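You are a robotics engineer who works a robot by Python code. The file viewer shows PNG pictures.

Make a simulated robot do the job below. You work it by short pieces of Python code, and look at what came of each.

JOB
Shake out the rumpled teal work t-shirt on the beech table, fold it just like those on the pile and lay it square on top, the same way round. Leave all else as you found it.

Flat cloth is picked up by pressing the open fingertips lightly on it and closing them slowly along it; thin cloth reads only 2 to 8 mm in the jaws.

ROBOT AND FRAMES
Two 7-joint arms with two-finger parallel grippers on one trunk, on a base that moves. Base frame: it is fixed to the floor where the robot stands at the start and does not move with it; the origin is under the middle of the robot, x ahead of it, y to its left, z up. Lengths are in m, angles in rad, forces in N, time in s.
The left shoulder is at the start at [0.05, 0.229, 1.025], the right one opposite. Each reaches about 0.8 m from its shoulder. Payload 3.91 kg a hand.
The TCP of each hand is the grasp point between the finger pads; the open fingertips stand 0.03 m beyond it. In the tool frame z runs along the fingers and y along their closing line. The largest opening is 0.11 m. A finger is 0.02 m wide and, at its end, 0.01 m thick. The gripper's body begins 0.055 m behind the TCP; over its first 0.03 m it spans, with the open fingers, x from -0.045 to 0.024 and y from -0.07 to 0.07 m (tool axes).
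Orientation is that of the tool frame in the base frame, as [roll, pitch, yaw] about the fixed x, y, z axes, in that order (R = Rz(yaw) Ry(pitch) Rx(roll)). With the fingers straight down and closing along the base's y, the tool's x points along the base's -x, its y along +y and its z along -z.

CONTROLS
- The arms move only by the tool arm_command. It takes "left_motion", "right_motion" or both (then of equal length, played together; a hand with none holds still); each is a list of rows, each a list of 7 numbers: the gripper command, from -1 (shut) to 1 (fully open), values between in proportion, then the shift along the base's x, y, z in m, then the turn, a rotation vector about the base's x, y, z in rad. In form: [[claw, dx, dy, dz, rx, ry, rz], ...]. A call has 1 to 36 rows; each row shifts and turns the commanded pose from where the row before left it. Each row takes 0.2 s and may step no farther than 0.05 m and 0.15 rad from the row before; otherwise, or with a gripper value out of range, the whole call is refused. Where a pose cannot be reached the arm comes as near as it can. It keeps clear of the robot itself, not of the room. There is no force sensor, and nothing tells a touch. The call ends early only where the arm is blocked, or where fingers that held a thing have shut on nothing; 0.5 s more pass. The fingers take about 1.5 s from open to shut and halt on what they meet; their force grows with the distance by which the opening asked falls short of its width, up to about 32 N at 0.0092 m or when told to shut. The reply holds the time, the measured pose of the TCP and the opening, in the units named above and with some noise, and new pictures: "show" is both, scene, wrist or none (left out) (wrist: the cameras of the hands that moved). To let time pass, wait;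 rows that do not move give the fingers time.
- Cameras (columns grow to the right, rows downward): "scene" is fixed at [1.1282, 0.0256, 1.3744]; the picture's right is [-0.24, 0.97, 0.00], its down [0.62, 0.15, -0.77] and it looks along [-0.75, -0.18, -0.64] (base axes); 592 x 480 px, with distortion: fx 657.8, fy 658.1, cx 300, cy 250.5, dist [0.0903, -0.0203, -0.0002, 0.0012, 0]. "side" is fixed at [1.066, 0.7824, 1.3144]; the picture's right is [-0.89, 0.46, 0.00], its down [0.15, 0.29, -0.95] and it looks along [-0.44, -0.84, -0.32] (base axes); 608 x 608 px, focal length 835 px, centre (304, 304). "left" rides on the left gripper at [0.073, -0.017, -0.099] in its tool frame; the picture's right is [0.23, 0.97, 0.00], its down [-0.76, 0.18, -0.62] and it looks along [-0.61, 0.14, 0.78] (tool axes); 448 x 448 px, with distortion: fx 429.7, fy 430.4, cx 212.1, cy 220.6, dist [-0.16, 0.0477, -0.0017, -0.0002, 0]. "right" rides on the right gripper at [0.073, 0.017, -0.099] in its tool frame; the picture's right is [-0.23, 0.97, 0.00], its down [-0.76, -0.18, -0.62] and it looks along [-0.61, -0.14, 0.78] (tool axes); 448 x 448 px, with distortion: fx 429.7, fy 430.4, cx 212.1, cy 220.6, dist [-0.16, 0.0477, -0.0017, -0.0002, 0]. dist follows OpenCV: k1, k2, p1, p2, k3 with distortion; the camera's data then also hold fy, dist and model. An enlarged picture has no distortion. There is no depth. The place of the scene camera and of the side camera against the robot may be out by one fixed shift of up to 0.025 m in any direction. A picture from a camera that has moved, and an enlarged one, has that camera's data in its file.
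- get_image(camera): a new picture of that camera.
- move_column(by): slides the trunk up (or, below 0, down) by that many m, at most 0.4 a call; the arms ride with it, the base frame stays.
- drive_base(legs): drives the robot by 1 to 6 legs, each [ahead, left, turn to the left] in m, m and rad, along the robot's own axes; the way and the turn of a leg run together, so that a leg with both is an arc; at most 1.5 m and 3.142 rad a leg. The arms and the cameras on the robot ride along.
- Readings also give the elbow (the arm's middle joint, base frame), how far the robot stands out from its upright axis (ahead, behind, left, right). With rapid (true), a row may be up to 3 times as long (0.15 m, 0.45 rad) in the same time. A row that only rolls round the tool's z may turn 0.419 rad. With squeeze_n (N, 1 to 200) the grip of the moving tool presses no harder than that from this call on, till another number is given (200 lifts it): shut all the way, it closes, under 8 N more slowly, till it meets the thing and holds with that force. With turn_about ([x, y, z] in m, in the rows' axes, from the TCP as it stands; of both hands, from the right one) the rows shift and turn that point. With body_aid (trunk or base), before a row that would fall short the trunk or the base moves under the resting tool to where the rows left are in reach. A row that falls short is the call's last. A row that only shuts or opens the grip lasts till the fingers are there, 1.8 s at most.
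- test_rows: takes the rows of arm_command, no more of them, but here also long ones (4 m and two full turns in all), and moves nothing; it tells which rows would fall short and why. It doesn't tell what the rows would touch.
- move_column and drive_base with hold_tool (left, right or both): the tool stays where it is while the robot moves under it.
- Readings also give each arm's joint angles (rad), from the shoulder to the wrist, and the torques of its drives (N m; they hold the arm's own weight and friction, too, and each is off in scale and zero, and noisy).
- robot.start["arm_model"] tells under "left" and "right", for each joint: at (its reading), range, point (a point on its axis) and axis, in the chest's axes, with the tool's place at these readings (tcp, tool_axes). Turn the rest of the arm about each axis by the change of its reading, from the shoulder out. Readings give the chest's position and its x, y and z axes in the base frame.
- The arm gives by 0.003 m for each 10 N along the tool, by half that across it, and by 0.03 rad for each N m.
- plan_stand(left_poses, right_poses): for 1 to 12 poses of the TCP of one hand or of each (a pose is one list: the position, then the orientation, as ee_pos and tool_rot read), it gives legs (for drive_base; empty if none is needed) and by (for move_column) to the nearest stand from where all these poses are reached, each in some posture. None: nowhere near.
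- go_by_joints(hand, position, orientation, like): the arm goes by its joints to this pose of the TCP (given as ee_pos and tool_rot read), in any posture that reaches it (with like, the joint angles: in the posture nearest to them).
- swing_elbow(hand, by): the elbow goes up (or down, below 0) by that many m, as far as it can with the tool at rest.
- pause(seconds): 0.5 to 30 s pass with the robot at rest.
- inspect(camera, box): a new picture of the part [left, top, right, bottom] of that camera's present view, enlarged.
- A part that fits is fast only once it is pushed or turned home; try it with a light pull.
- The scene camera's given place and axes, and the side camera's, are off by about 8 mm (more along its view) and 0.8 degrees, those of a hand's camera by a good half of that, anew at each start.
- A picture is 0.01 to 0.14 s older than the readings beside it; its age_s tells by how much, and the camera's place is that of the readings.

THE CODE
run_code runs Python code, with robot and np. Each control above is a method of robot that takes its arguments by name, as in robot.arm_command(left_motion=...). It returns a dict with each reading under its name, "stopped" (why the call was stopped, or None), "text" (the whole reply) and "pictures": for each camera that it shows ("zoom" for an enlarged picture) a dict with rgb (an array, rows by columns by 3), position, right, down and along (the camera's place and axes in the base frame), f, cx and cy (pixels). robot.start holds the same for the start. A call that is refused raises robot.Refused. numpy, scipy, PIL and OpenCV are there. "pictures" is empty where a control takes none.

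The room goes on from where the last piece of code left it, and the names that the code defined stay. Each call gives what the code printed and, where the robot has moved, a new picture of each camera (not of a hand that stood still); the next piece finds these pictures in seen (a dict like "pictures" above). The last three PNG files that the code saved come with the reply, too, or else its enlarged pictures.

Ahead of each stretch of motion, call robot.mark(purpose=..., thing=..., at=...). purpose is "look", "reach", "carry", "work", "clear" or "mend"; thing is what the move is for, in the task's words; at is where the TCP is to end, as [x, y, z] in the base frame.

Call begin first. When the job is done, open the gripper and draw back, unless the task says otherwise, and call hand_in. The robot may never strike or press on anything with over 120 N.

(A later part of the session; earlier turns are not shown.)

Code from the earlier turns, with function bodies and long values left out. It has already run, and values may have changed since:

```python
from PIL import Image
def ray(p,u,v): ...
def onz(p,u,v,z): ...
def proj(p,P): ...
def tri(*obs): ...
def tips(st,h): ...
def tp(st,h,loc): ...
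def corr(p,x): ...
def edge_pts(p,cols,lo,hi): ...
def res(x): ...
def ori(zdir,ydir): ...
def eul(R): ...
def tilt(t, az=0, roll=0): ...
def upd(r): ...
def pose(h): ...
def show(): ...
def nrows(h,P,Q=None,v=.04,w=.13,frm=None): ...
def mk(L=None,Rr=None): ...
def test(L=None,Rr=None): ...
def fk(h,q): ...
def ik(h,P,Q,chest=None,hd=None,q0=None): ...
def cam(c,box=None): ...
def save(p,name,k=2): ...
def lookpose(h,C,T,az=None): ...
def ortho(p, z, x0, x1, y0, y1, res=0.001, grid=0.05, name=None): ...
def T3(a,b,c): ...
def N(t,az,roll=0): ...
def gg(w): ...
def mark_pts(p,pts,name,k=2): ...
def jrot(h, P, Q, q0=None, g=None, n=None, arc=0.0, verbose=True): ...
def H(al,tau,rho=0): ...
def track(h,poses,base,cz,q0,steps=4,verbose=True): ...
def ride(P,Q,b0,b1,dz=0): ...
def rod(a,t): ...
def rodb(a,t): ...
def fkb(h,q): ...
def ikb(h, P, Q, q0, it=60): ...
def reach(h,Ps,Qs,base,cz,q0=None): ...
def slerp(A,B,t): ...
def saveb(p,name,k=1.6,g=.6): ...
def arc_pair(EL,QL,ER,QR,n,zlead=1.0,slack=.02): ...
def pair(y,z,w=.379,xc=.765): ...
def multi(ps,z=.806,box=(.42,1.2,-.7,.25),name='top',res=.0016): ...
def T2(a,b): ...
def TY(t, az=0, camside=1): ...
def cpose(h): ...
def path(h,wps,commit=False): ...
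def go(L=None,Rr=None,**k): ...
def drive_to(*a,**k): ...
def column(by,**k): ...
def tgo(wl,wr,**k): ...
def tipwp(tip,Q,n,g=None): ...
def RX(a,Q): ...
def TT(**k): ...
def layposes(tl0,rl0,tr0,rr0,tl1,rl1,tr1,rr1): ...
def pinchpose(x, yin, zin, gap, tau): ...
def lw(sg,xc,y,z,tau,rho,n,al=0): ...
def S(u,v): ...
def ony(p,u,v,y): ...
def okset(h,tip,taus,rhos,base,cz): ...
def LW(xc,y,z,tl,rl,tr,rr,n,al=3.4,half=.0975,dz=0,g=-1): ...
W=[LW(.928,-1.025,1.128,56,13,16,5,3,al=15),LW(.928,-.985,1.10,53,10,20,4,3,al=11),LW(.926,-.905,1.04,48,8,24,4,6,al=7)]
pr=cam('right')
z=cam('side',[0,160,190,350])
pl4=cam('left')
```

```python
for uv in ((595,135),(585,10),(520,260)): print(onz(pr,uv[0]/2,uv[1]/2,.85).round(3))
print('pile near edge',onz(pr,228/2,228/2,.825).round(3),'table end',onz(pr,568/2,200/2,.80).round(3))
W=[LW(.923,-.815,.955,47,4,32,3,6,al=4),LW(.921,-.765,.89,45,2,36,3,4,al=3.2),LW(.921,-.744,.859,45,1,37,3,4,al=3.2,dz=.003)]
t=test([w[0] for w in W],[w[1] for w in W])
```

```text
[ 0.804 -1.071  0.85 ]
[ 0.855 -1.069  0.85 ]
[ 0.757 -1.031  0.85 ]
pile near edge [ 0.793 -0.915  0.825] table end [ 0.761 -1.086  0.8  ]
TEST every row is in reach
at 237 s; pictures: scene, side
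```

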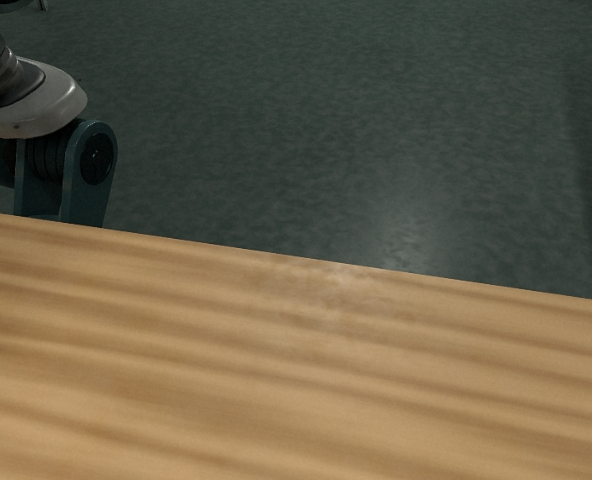

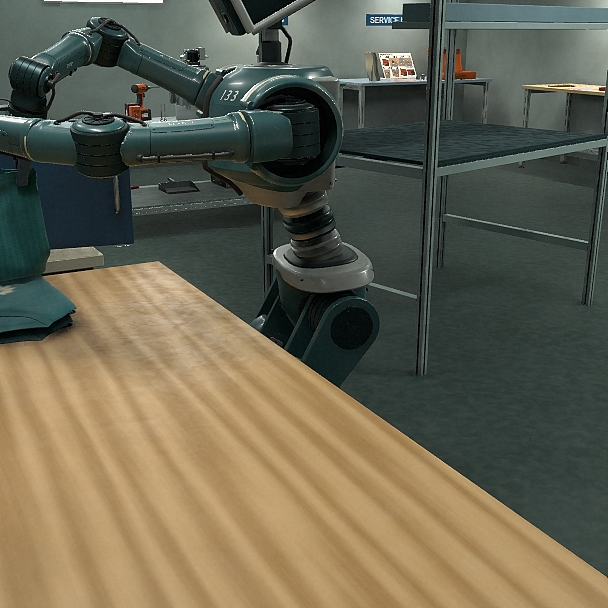

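```python
W=[LW(.925,-.862,1.03,48,7,26,4,3,al=4.5),LW(.923,-.797,.958,47,4,31,4,5,al=3.4)]
tgo([w[0] for w in W],[w[1] for w in W])
pr=cam('right');saveb(pr,'r',2,.7);z=cam('side',[0,190,160,350]);saveb(z,'s',1.5,.7);pl4=cam('left');saveb(pl4,'l',2,.6)
```

```text
TEST every row is in reach
left [1.0158, -0.7694, 0.9784] [2.319, -0.051, 0.114] gap 0.0056 q [1.353, 0.363, -1.297, 0.911, -1.258, 0.991, 0.637] elb [0.7551, -0.448, 1.1058]
right [0.8225, -0.7879, 0.9845] [2.597, -0.061, 0.098] gap 0.0073 q [1.892, -0.126, -2.04, 1.339, -1.442, 1.62, 1.07] elb [0.658, -0.932, 1.2532]
t 238.6 base [0.3575, -0.6923, -0.202] chest [0.3571, -0.6946, 1.1646] stopped None
at 239 s; pictures: scene, right, left, side, r.png, s.png, l.png
```

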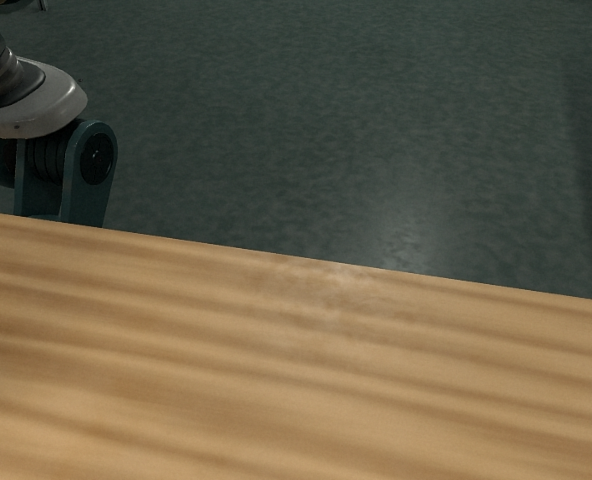

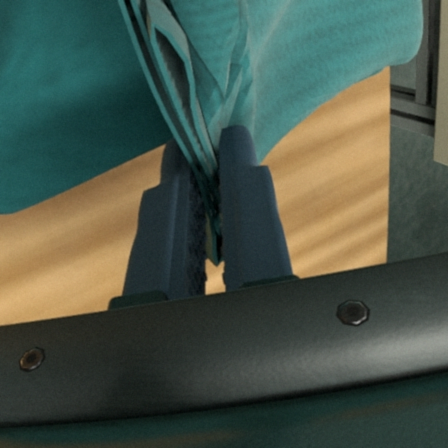

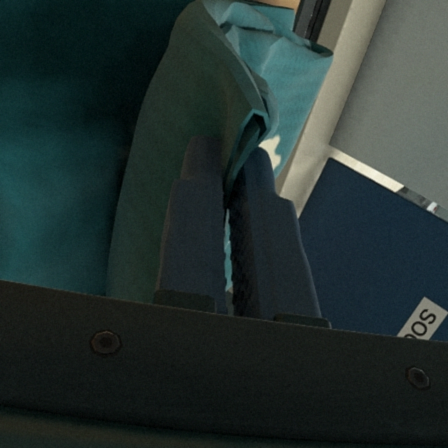

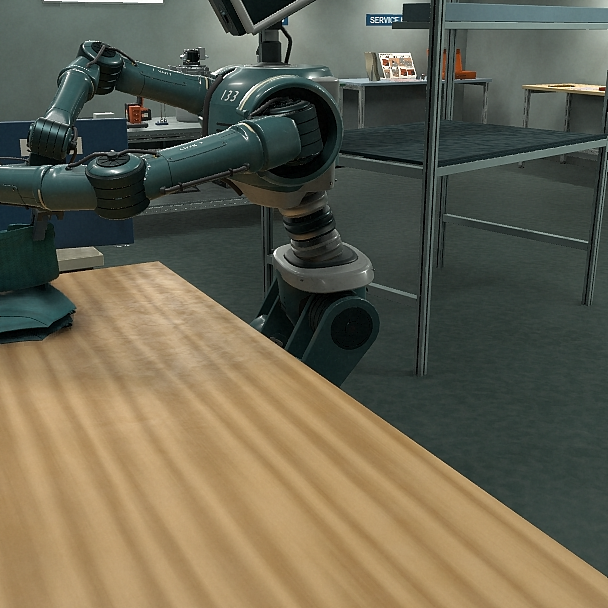

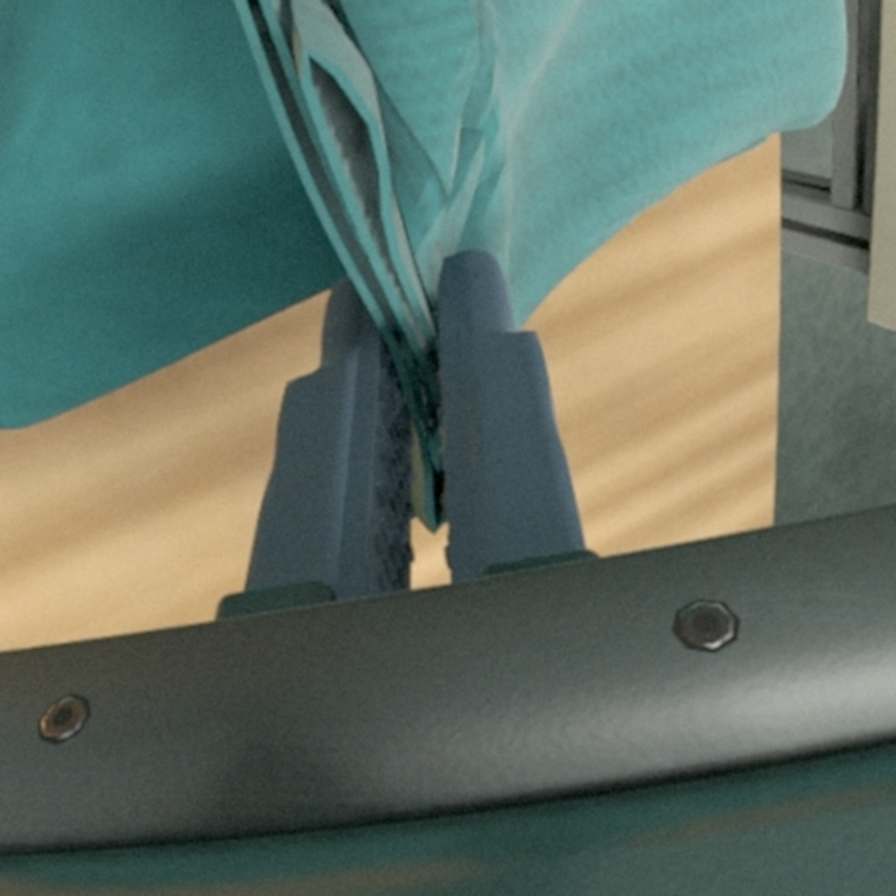

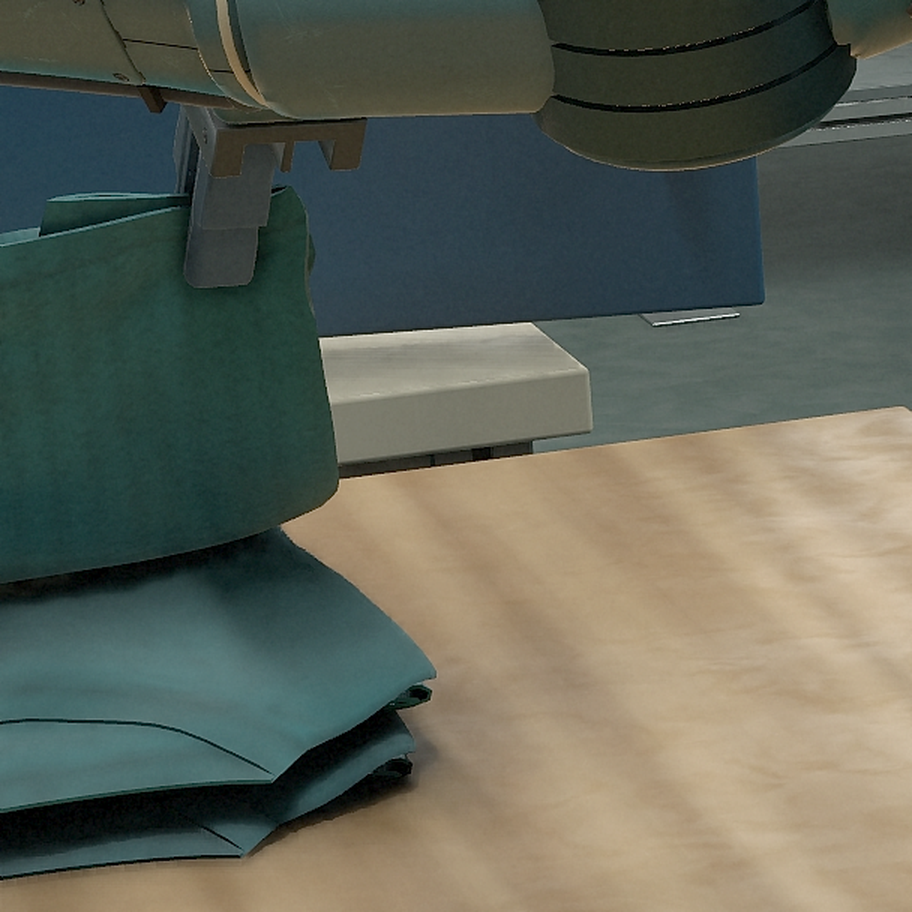

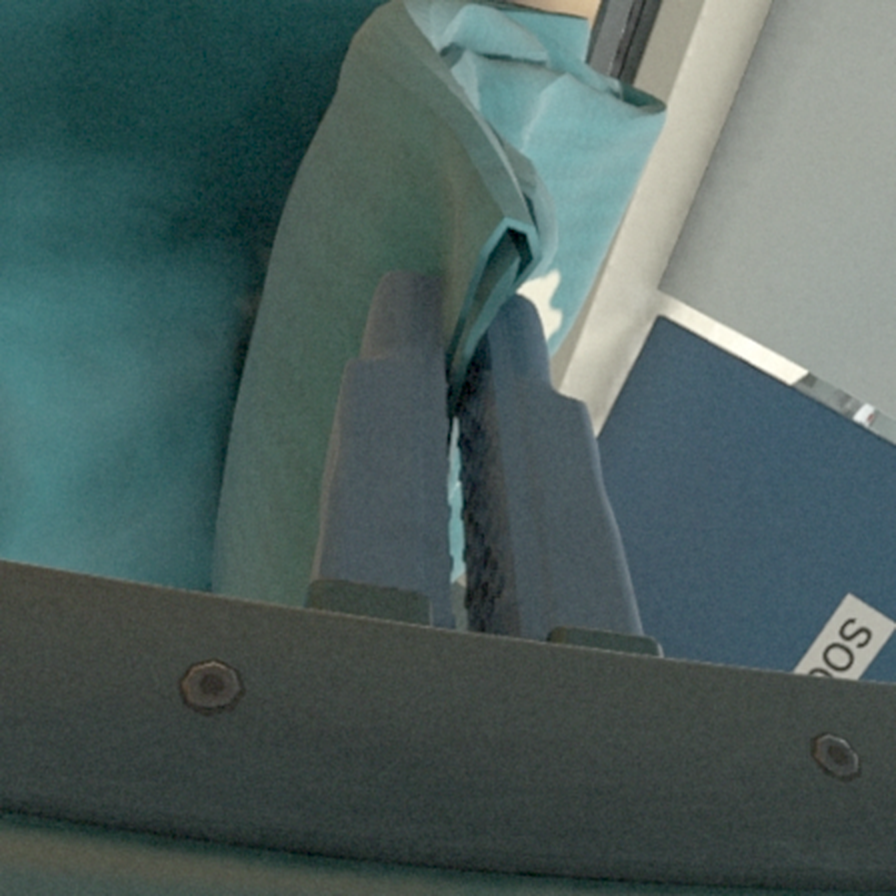

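```python
for zz in (.85,.86,.87):
    print(zz,'near',onz(pr,840/2,100/2,zz).round(3),onz(pr,847/2,20/2,zz).round(3),'near edge',onz(pr,640/2,212/2,zz).round(3),'far',onz(pl4,665/2,105/2,zz).round(3),onz(pl4,560/2,350/2,zz).round(3),onz(pl4,470/2,8/2,zz).round(3))
print('pile far corner',onz(pl4,587/2,18/2,.83).round(3))
saveb(cam('left',[190,0,350,160]),'l2',1.8,.7);saveb(cam('right',[270,0,448,178]),'r2',1.8,.7)
```

```text
0.85 near [ 0.797 -1.057  0.85 ] [ 0.828 -1.06   0.85 ] near edge [ 0.781 -0.945  0.85 ] far [ 1.038 -1.093  0.85 ] [ 0.902 -1.08   0.85 ] [ 1.061 -0.921  0.85 ]
0.86 near [ 0.8   -1.044  0.86 ] [ 0.83  -1.047  0.86 ] near edge [ 0.785 -0.936  0.86 ] far [ 1.04  -1.071  0.86 ] [ 0.911 -1.058  0.86 ] [ 1.062 -0.908  0.86 ]
0.87 near [ 0.804 -1.03   0.87 ] [ 0.833 -1.033  0.87 ] near edge [ 0.79  -0.927  0.87 ] far [ 1.043 -1.048  0.87 ] [ 0.921 -1.037  0.87 ] [ 1.063 -0.895  0.87 ]
pile far corner [ 1.066 -1.028  0.83 ]
at 239 s; pictures: l2.png, r2.png
```

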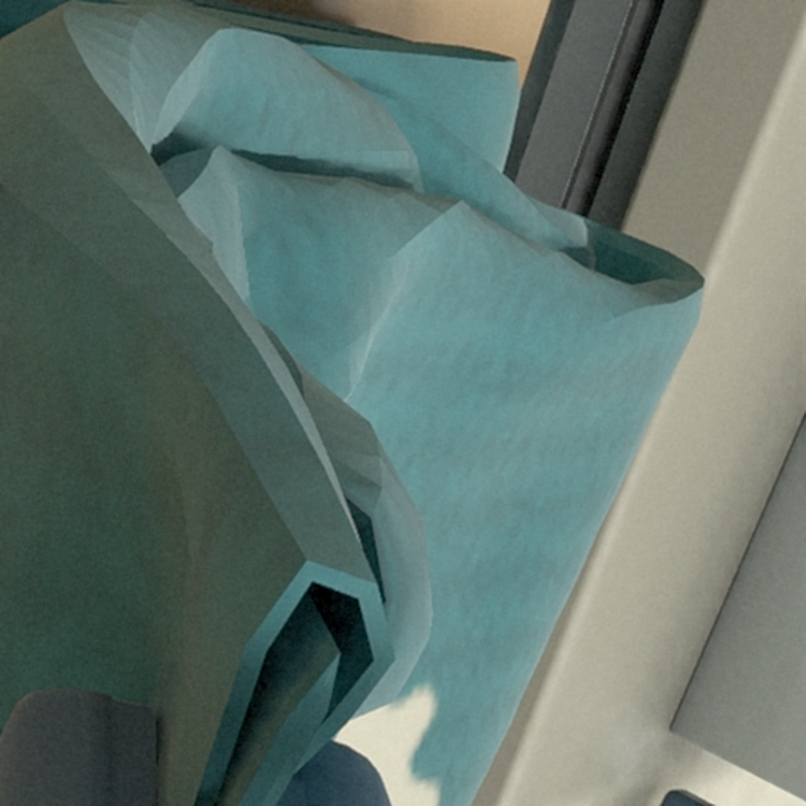

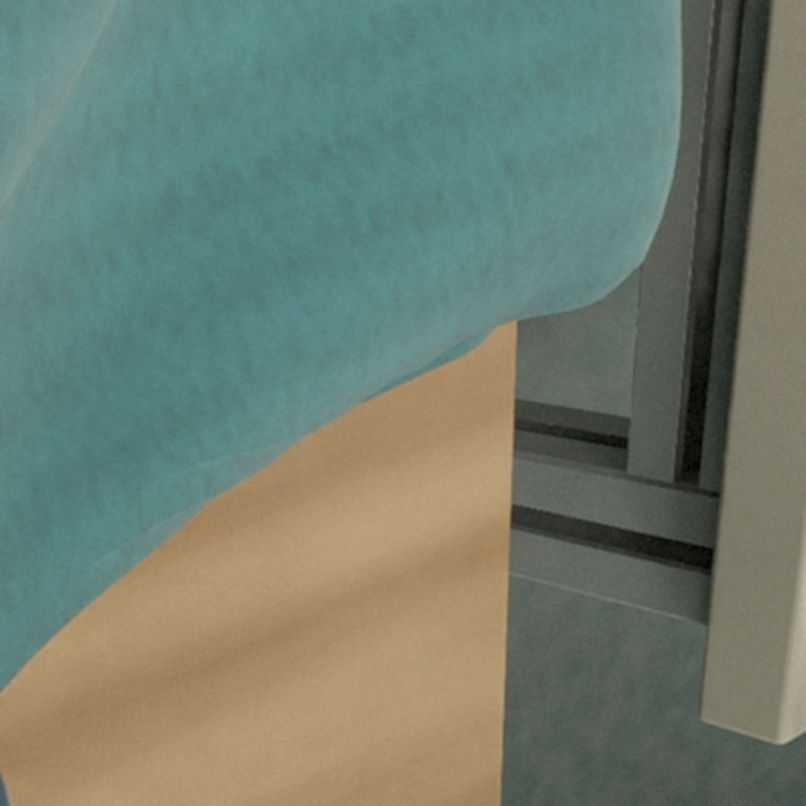

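```python
def LW2(yl,yr,z,tl,rl,tr,rr,n,xc=.921,g=-1,dz=.003,al=3.5,half=.0975):
    hx=np.sqrt(half**2-((yl-yr)/2)**2)
    return tipwp([xc+hx,yl,z+dz],H(al,tl,rl),n,g),tipwp([xc-hx,yr,z-dz],H(al,tr,rr),n,g)
W=[LW2(-.748,-.772,.938,46,3,32,4,4,xc=.923,al=5),LW2(-.724,-.747,.895,45,1,33,4,4,xc=.922,al=5),LW2(-.715,-.736,.861,45,0,33,4,4,xc=.921,al=4.5)]
robot.mark(purpose='carry',thing='teal work t-shirt',at=W[-1][0][0].round(3).tolist())
tgo([w[0] for w in W],[w[1] for w in W])
pr=cam('right');saveb(pr,'r',2,.7);z=cam('side',[0,210,150,360]);saveb(z,'s',1.5,.7);pl4=cam('left');saveb(pl4,'l',2,.6)
```

```text
TEST every row is in reach
left [1.0158, -0.6943, 0.8853] [2.353, 0.002, 0.082] gap 0.0056 q [1.203, 0.435, -1.274, 0.796, -1.169, 1.044, 0.367] elb [0.7411, -0.4241, 1.066]
right [0.8204, -0.72, 0.8842] [2.562, -0.063, 0.119] gap 0.0076 q [1.578, -0.367, -2.058, 1.025, -1.637, 1.639, 1.093] elb [0.6629, -0.86, 1.1572]
t 242.1 base [0.3575, -0.6923, -0.202] chest [0.3569, -0.6947, 1.165] stopped None
at 242 s; pictures: scene, right, left, side, r.png, s.png, l.png
```

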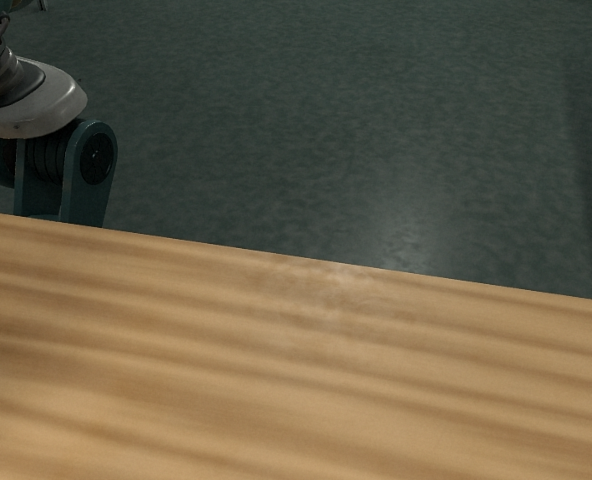

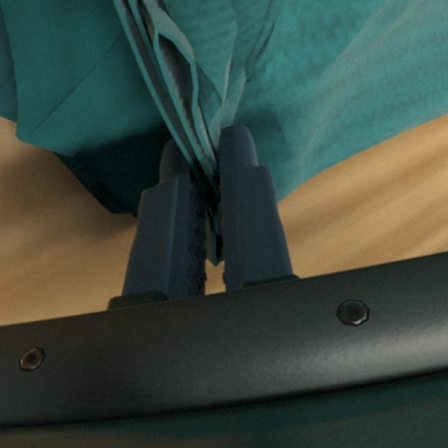

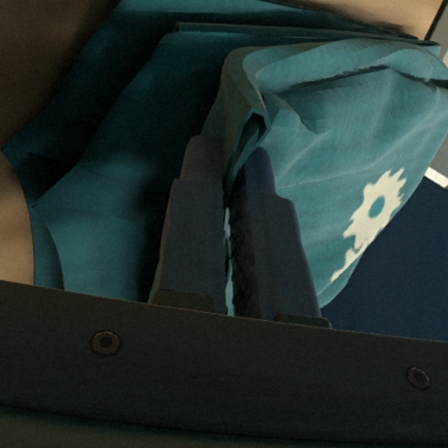

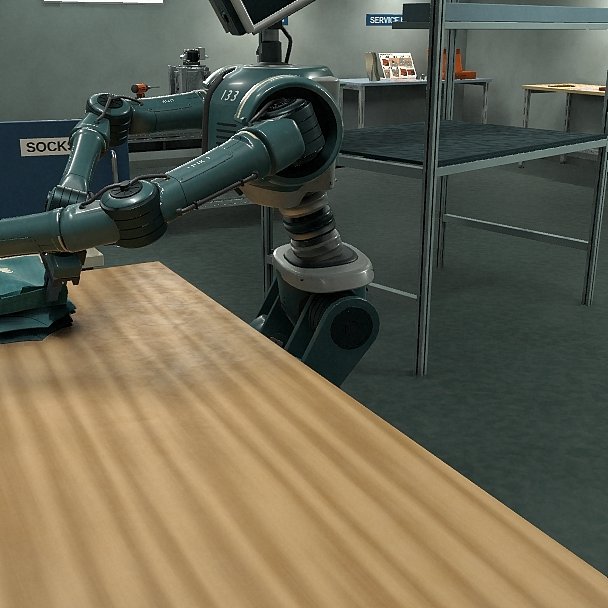

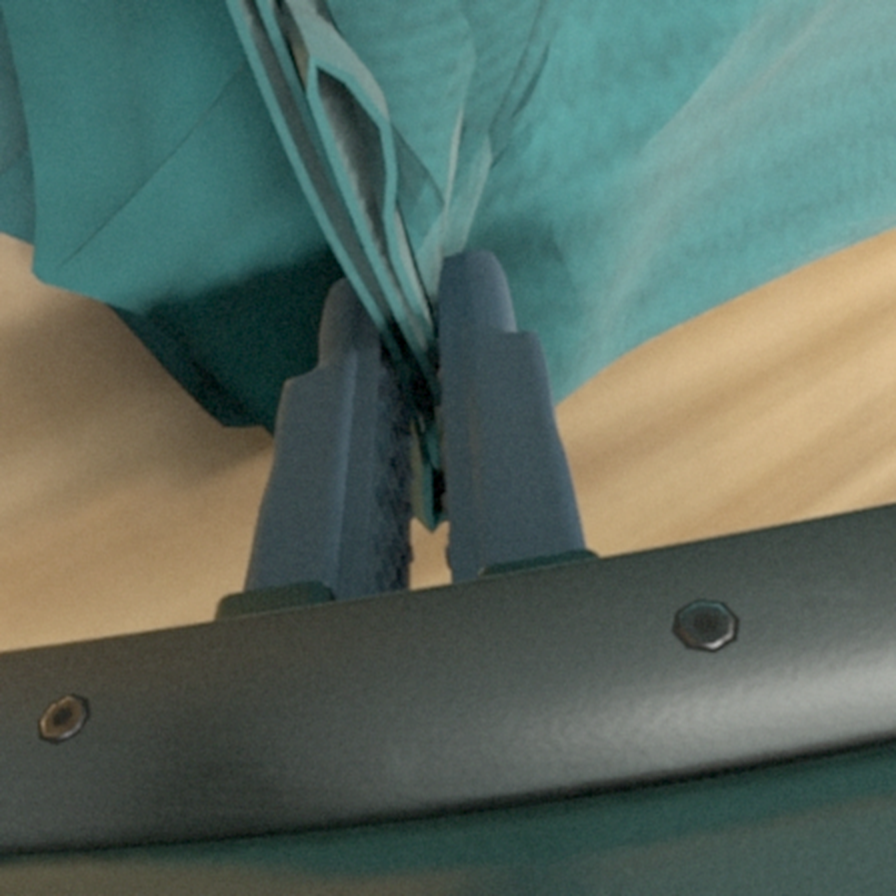

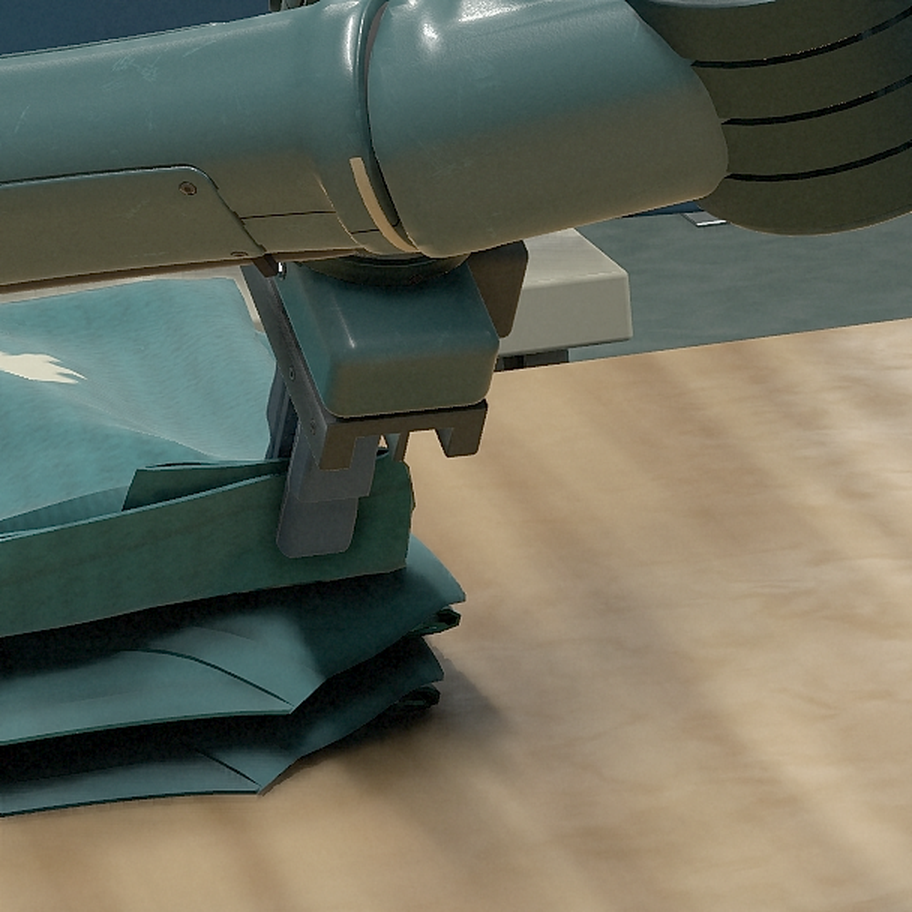

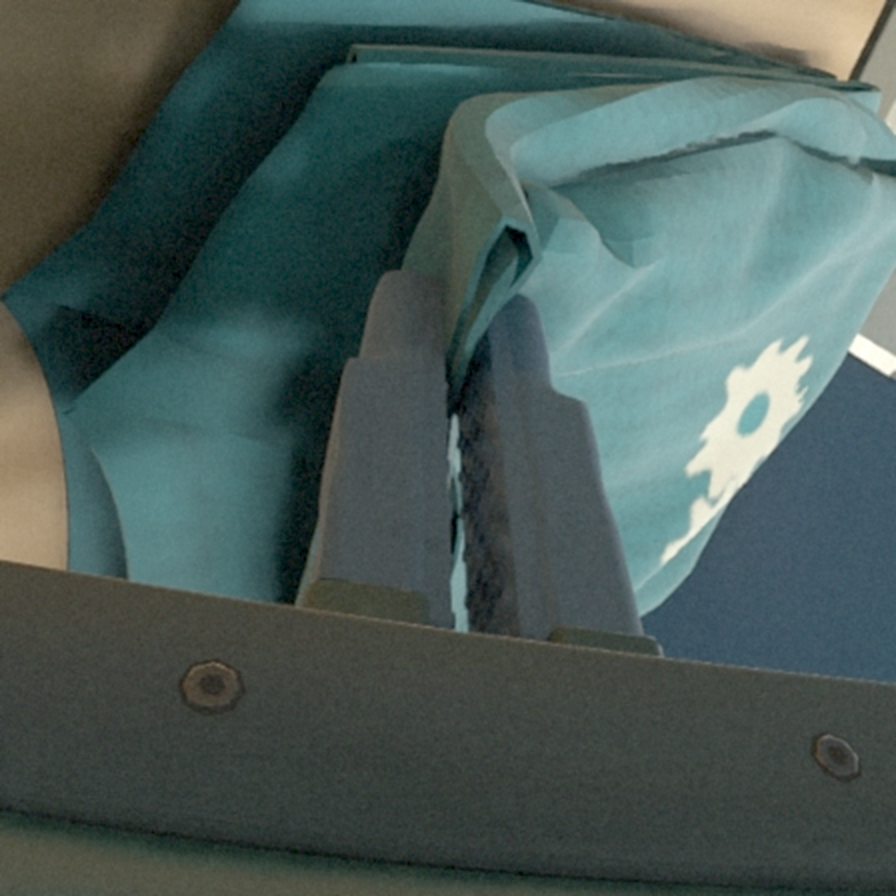

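```python
print('near fold corner (side)',[onz(z,235/1.5,278/1.5,zz).round(3) for zz in (.86,.865,.87)])
g=gg(.026)
W=[LW2(-.715,-.736,.862,45,0,33,4,3,al=4.5,g=g),LW2(-.685,-.706,.863,45,0,28,5,4,al=4.5,g=g),LW2(-.645,-.666,.869,42,0,20,6,4,al=4.5,g=g),LW2(-.625,-.646,.90,36,2,14,7,3,al=4.5,g=g)]
robot.mark(purpose='clear',thing='teal work t-shirt',at=W[-1][0][0].round(3).tolist())
t=test([w[0] for w in W],[w[1] for w in W])
```

```text
near fold corner (side) [array([ 0.794, -1.025,  0.86 ]), array([ 0.797, -1.006,  0.865]), array([ 0.8  , -0.987,  0.87 ])]
TEST every row is in reach
at 242 s; pictures: scene, side
```

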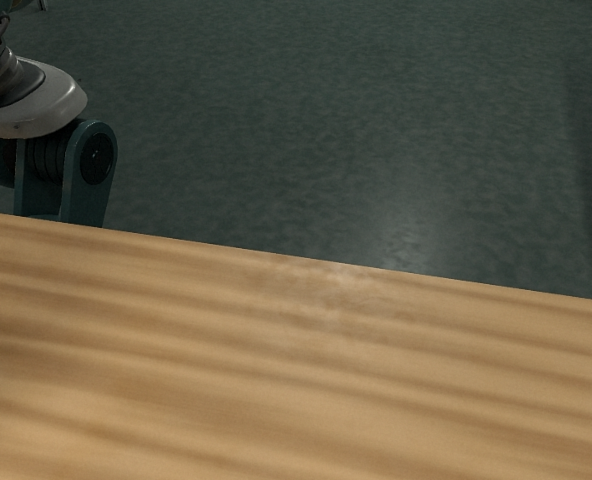

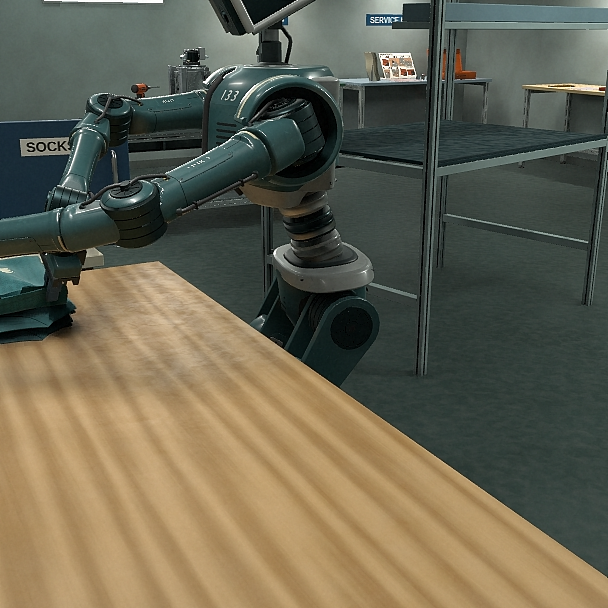

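```python
go([w[0] for w in W],[w[1] for w in W]);show()
pr=cam('right');saveb(pr,'r',2,.7);z=cam('side',[0,210,150,360]);saveb(z,'s',1.5,.7);pl4=cam('left');saveb(pl4,'l',2,.6)
```

```text
left [1.0148, -0.6069, 0.9277] [2.515, -0.029, 0.101] gap 0.0263 q [1.304, 0.654, -1.332, 1.007, -1.262, 1.15, 0.499] elb [0.7318, -0.361, 1.101]
right [0.8194, -0.6388, 0.927] [2.894, -0.122, 0.107] gap 0.0255 q [1.63, -0.37, -1.857, 1.042, -1.587, 1.501, 1.121] elb [0.6622, -0.8581, 1.1761]
t 255.2 base [0.3575, -0.6923, -0.202] chest [0.3572, -0.6946, 1.1648] stopped None
at 255 s; pictures: scene, right, left, side, r.png, s.png, l.png
```

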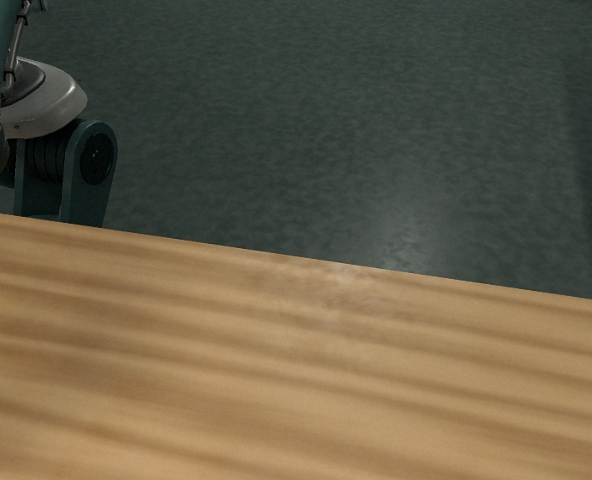

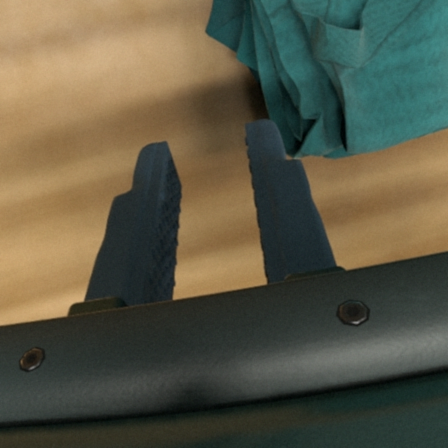

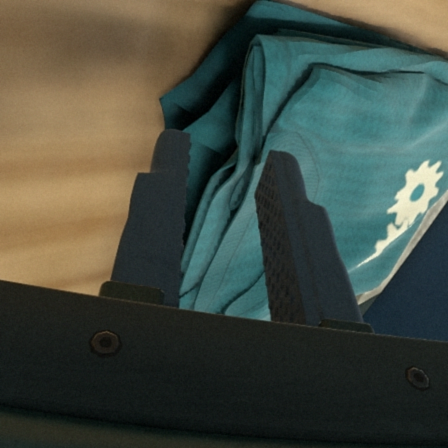

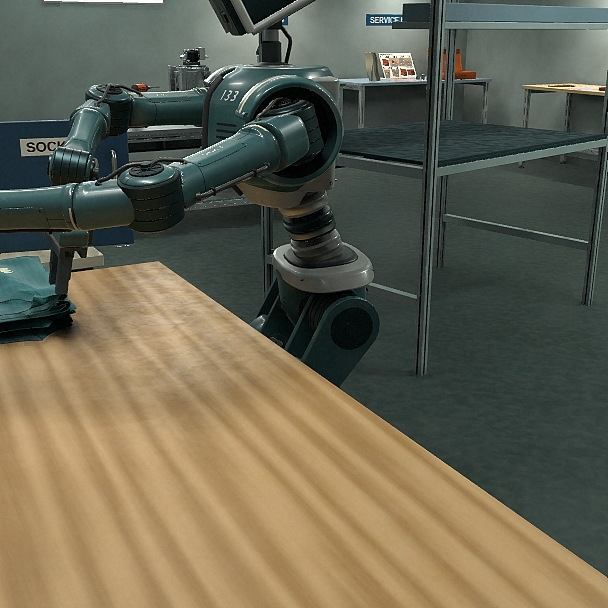

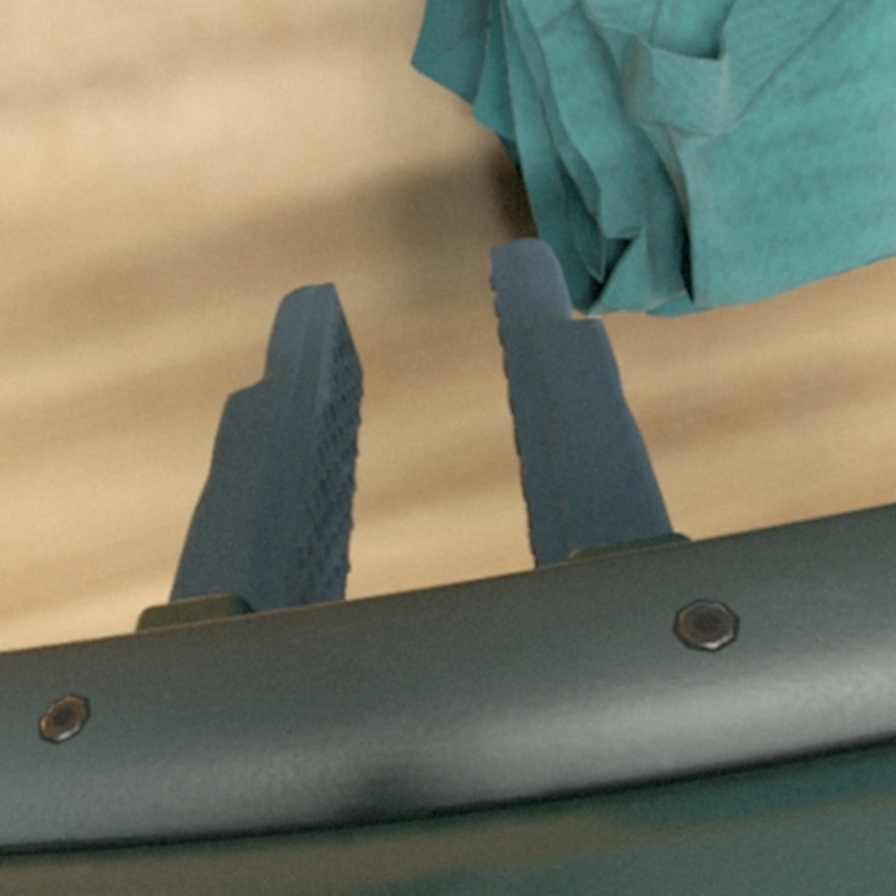

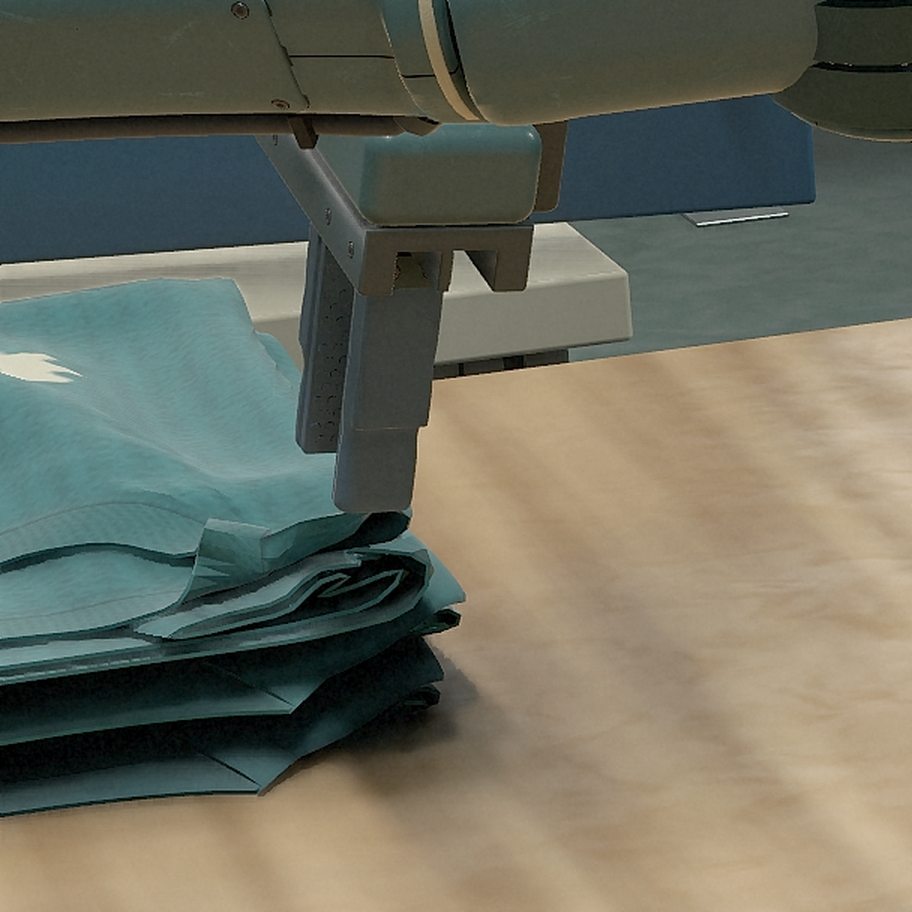

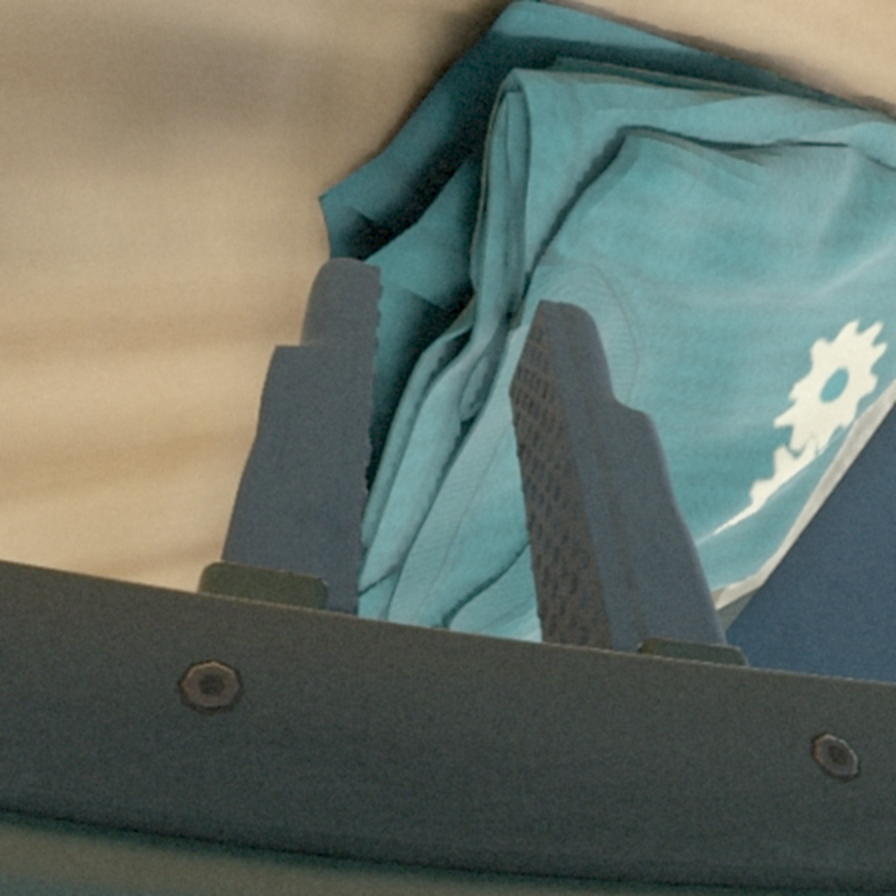

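```python
wl=[tipwp([1.01,-.65,1.0],H(4,26,10),4,.3),tipwp([1.0,-.76,1.13],H(3,12,22),6,1)]
robot.mark(purpose='look',thing='teal work t-shirt',at=wl[-1][0].round(3).tolist())
tgo(wl,None)
v1=cam('left');saveb(v1,'l',2,.7)
Image.fromarray(ortho(v1,.86,.72,1.12,-1.1,-.62,res=.0005)).save('top.png')
```

```text
TEST every row is in reach
left [0.9879, -0.7551, 1.1577] [2.92, -0.375, 0.135] gap 0.1095 q [1.85, 0.246, -1.496, 1.047, -1.649, 1.47, 1.108] elb [0.751, -0.4842, 1.2511]
right [0.8192, -0.6385, 0.9266] [2.892, -0.121, 0.109] gap 0.0255 q [1.63, -0.372, -1.859, 1.042, -1.587, 1.501, 1.121] elb [0.6622, -0.8581, 1.1761]
t 257.7 base [0.3575, -0.6923, -0.202] chest [0.3573, -0.6942, 1.1648] stopped None
at 258 s; pictures: scene, left, side, l.png, top.png
```

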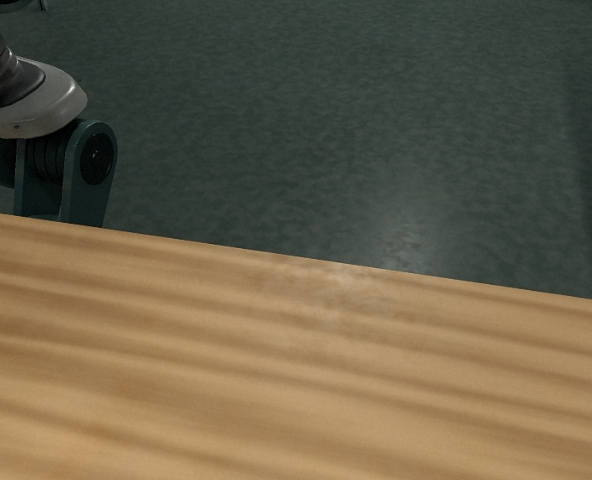

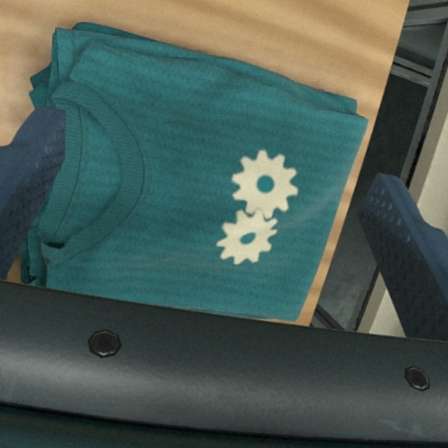

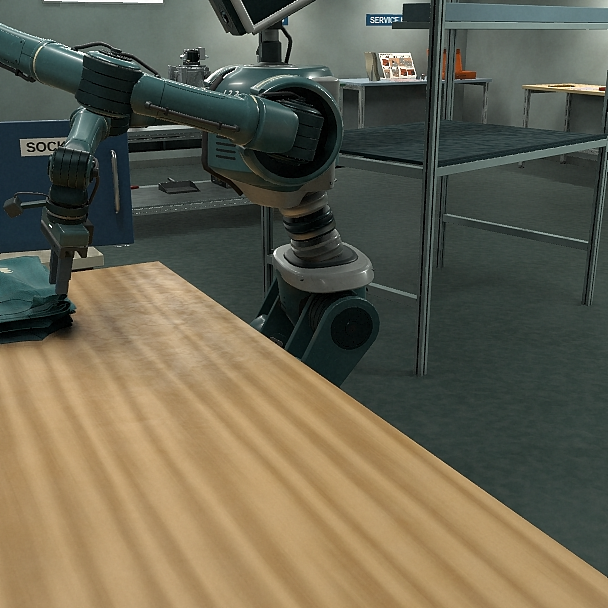

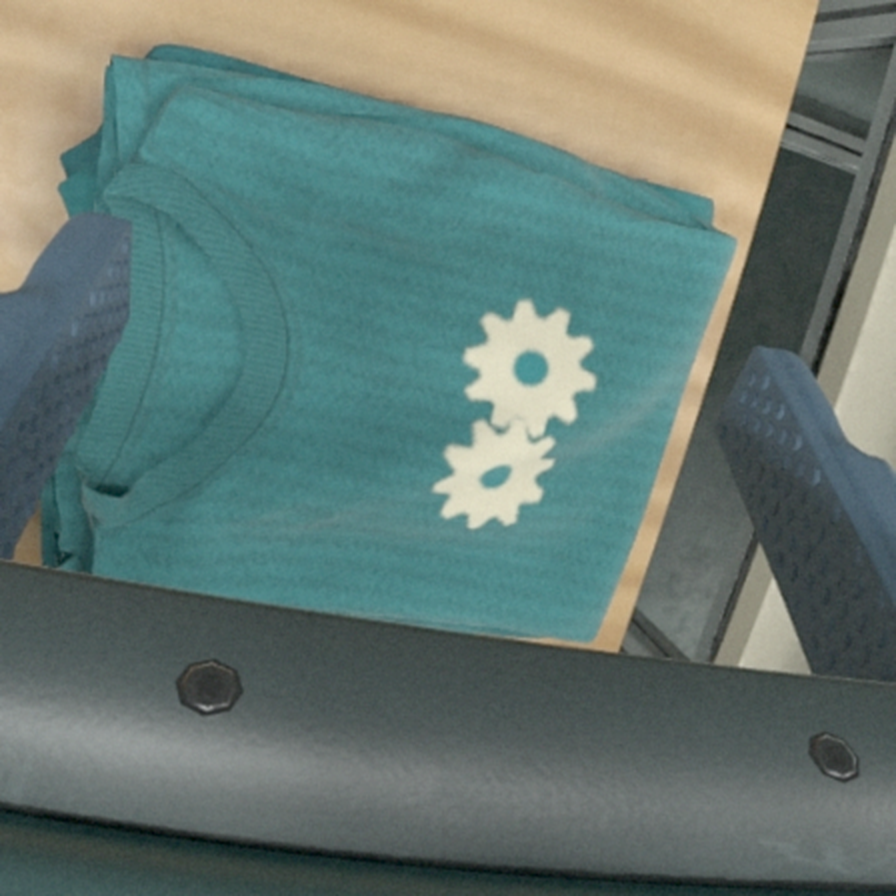

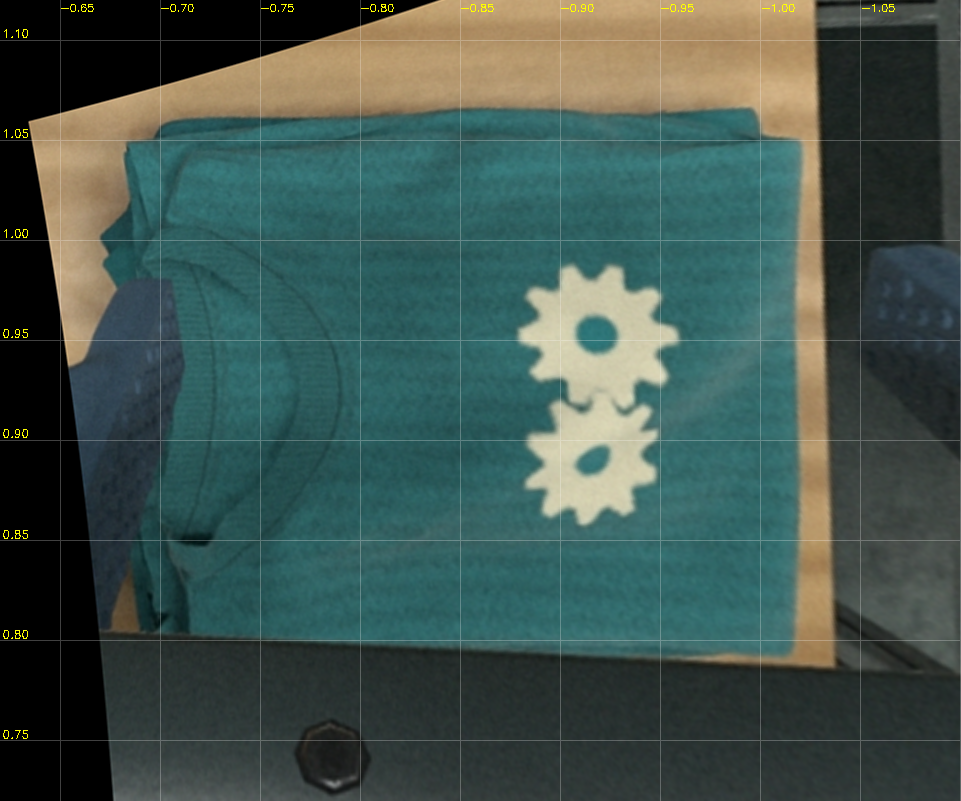

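```python
zs_=cam('side',[0,235,110,345]);saveb(zs_,'s',1.5,.7)
print('gear far',tri((v1,531/2,368/2),(pl4,835/2,383/2)))
zl=cam('left',[10,190,130,310]);saveb(zl,'l',1.8,.7)
zr=cam('right',[230,0,400,170]);saveb(zr,'r',1.8,.7)
```

```text
gear far (array([ 0.9556, -0.9084,  0.8803]), [0.0004, 0.0004])
at 258 s; pictures: s.png, l.png, r.png
```

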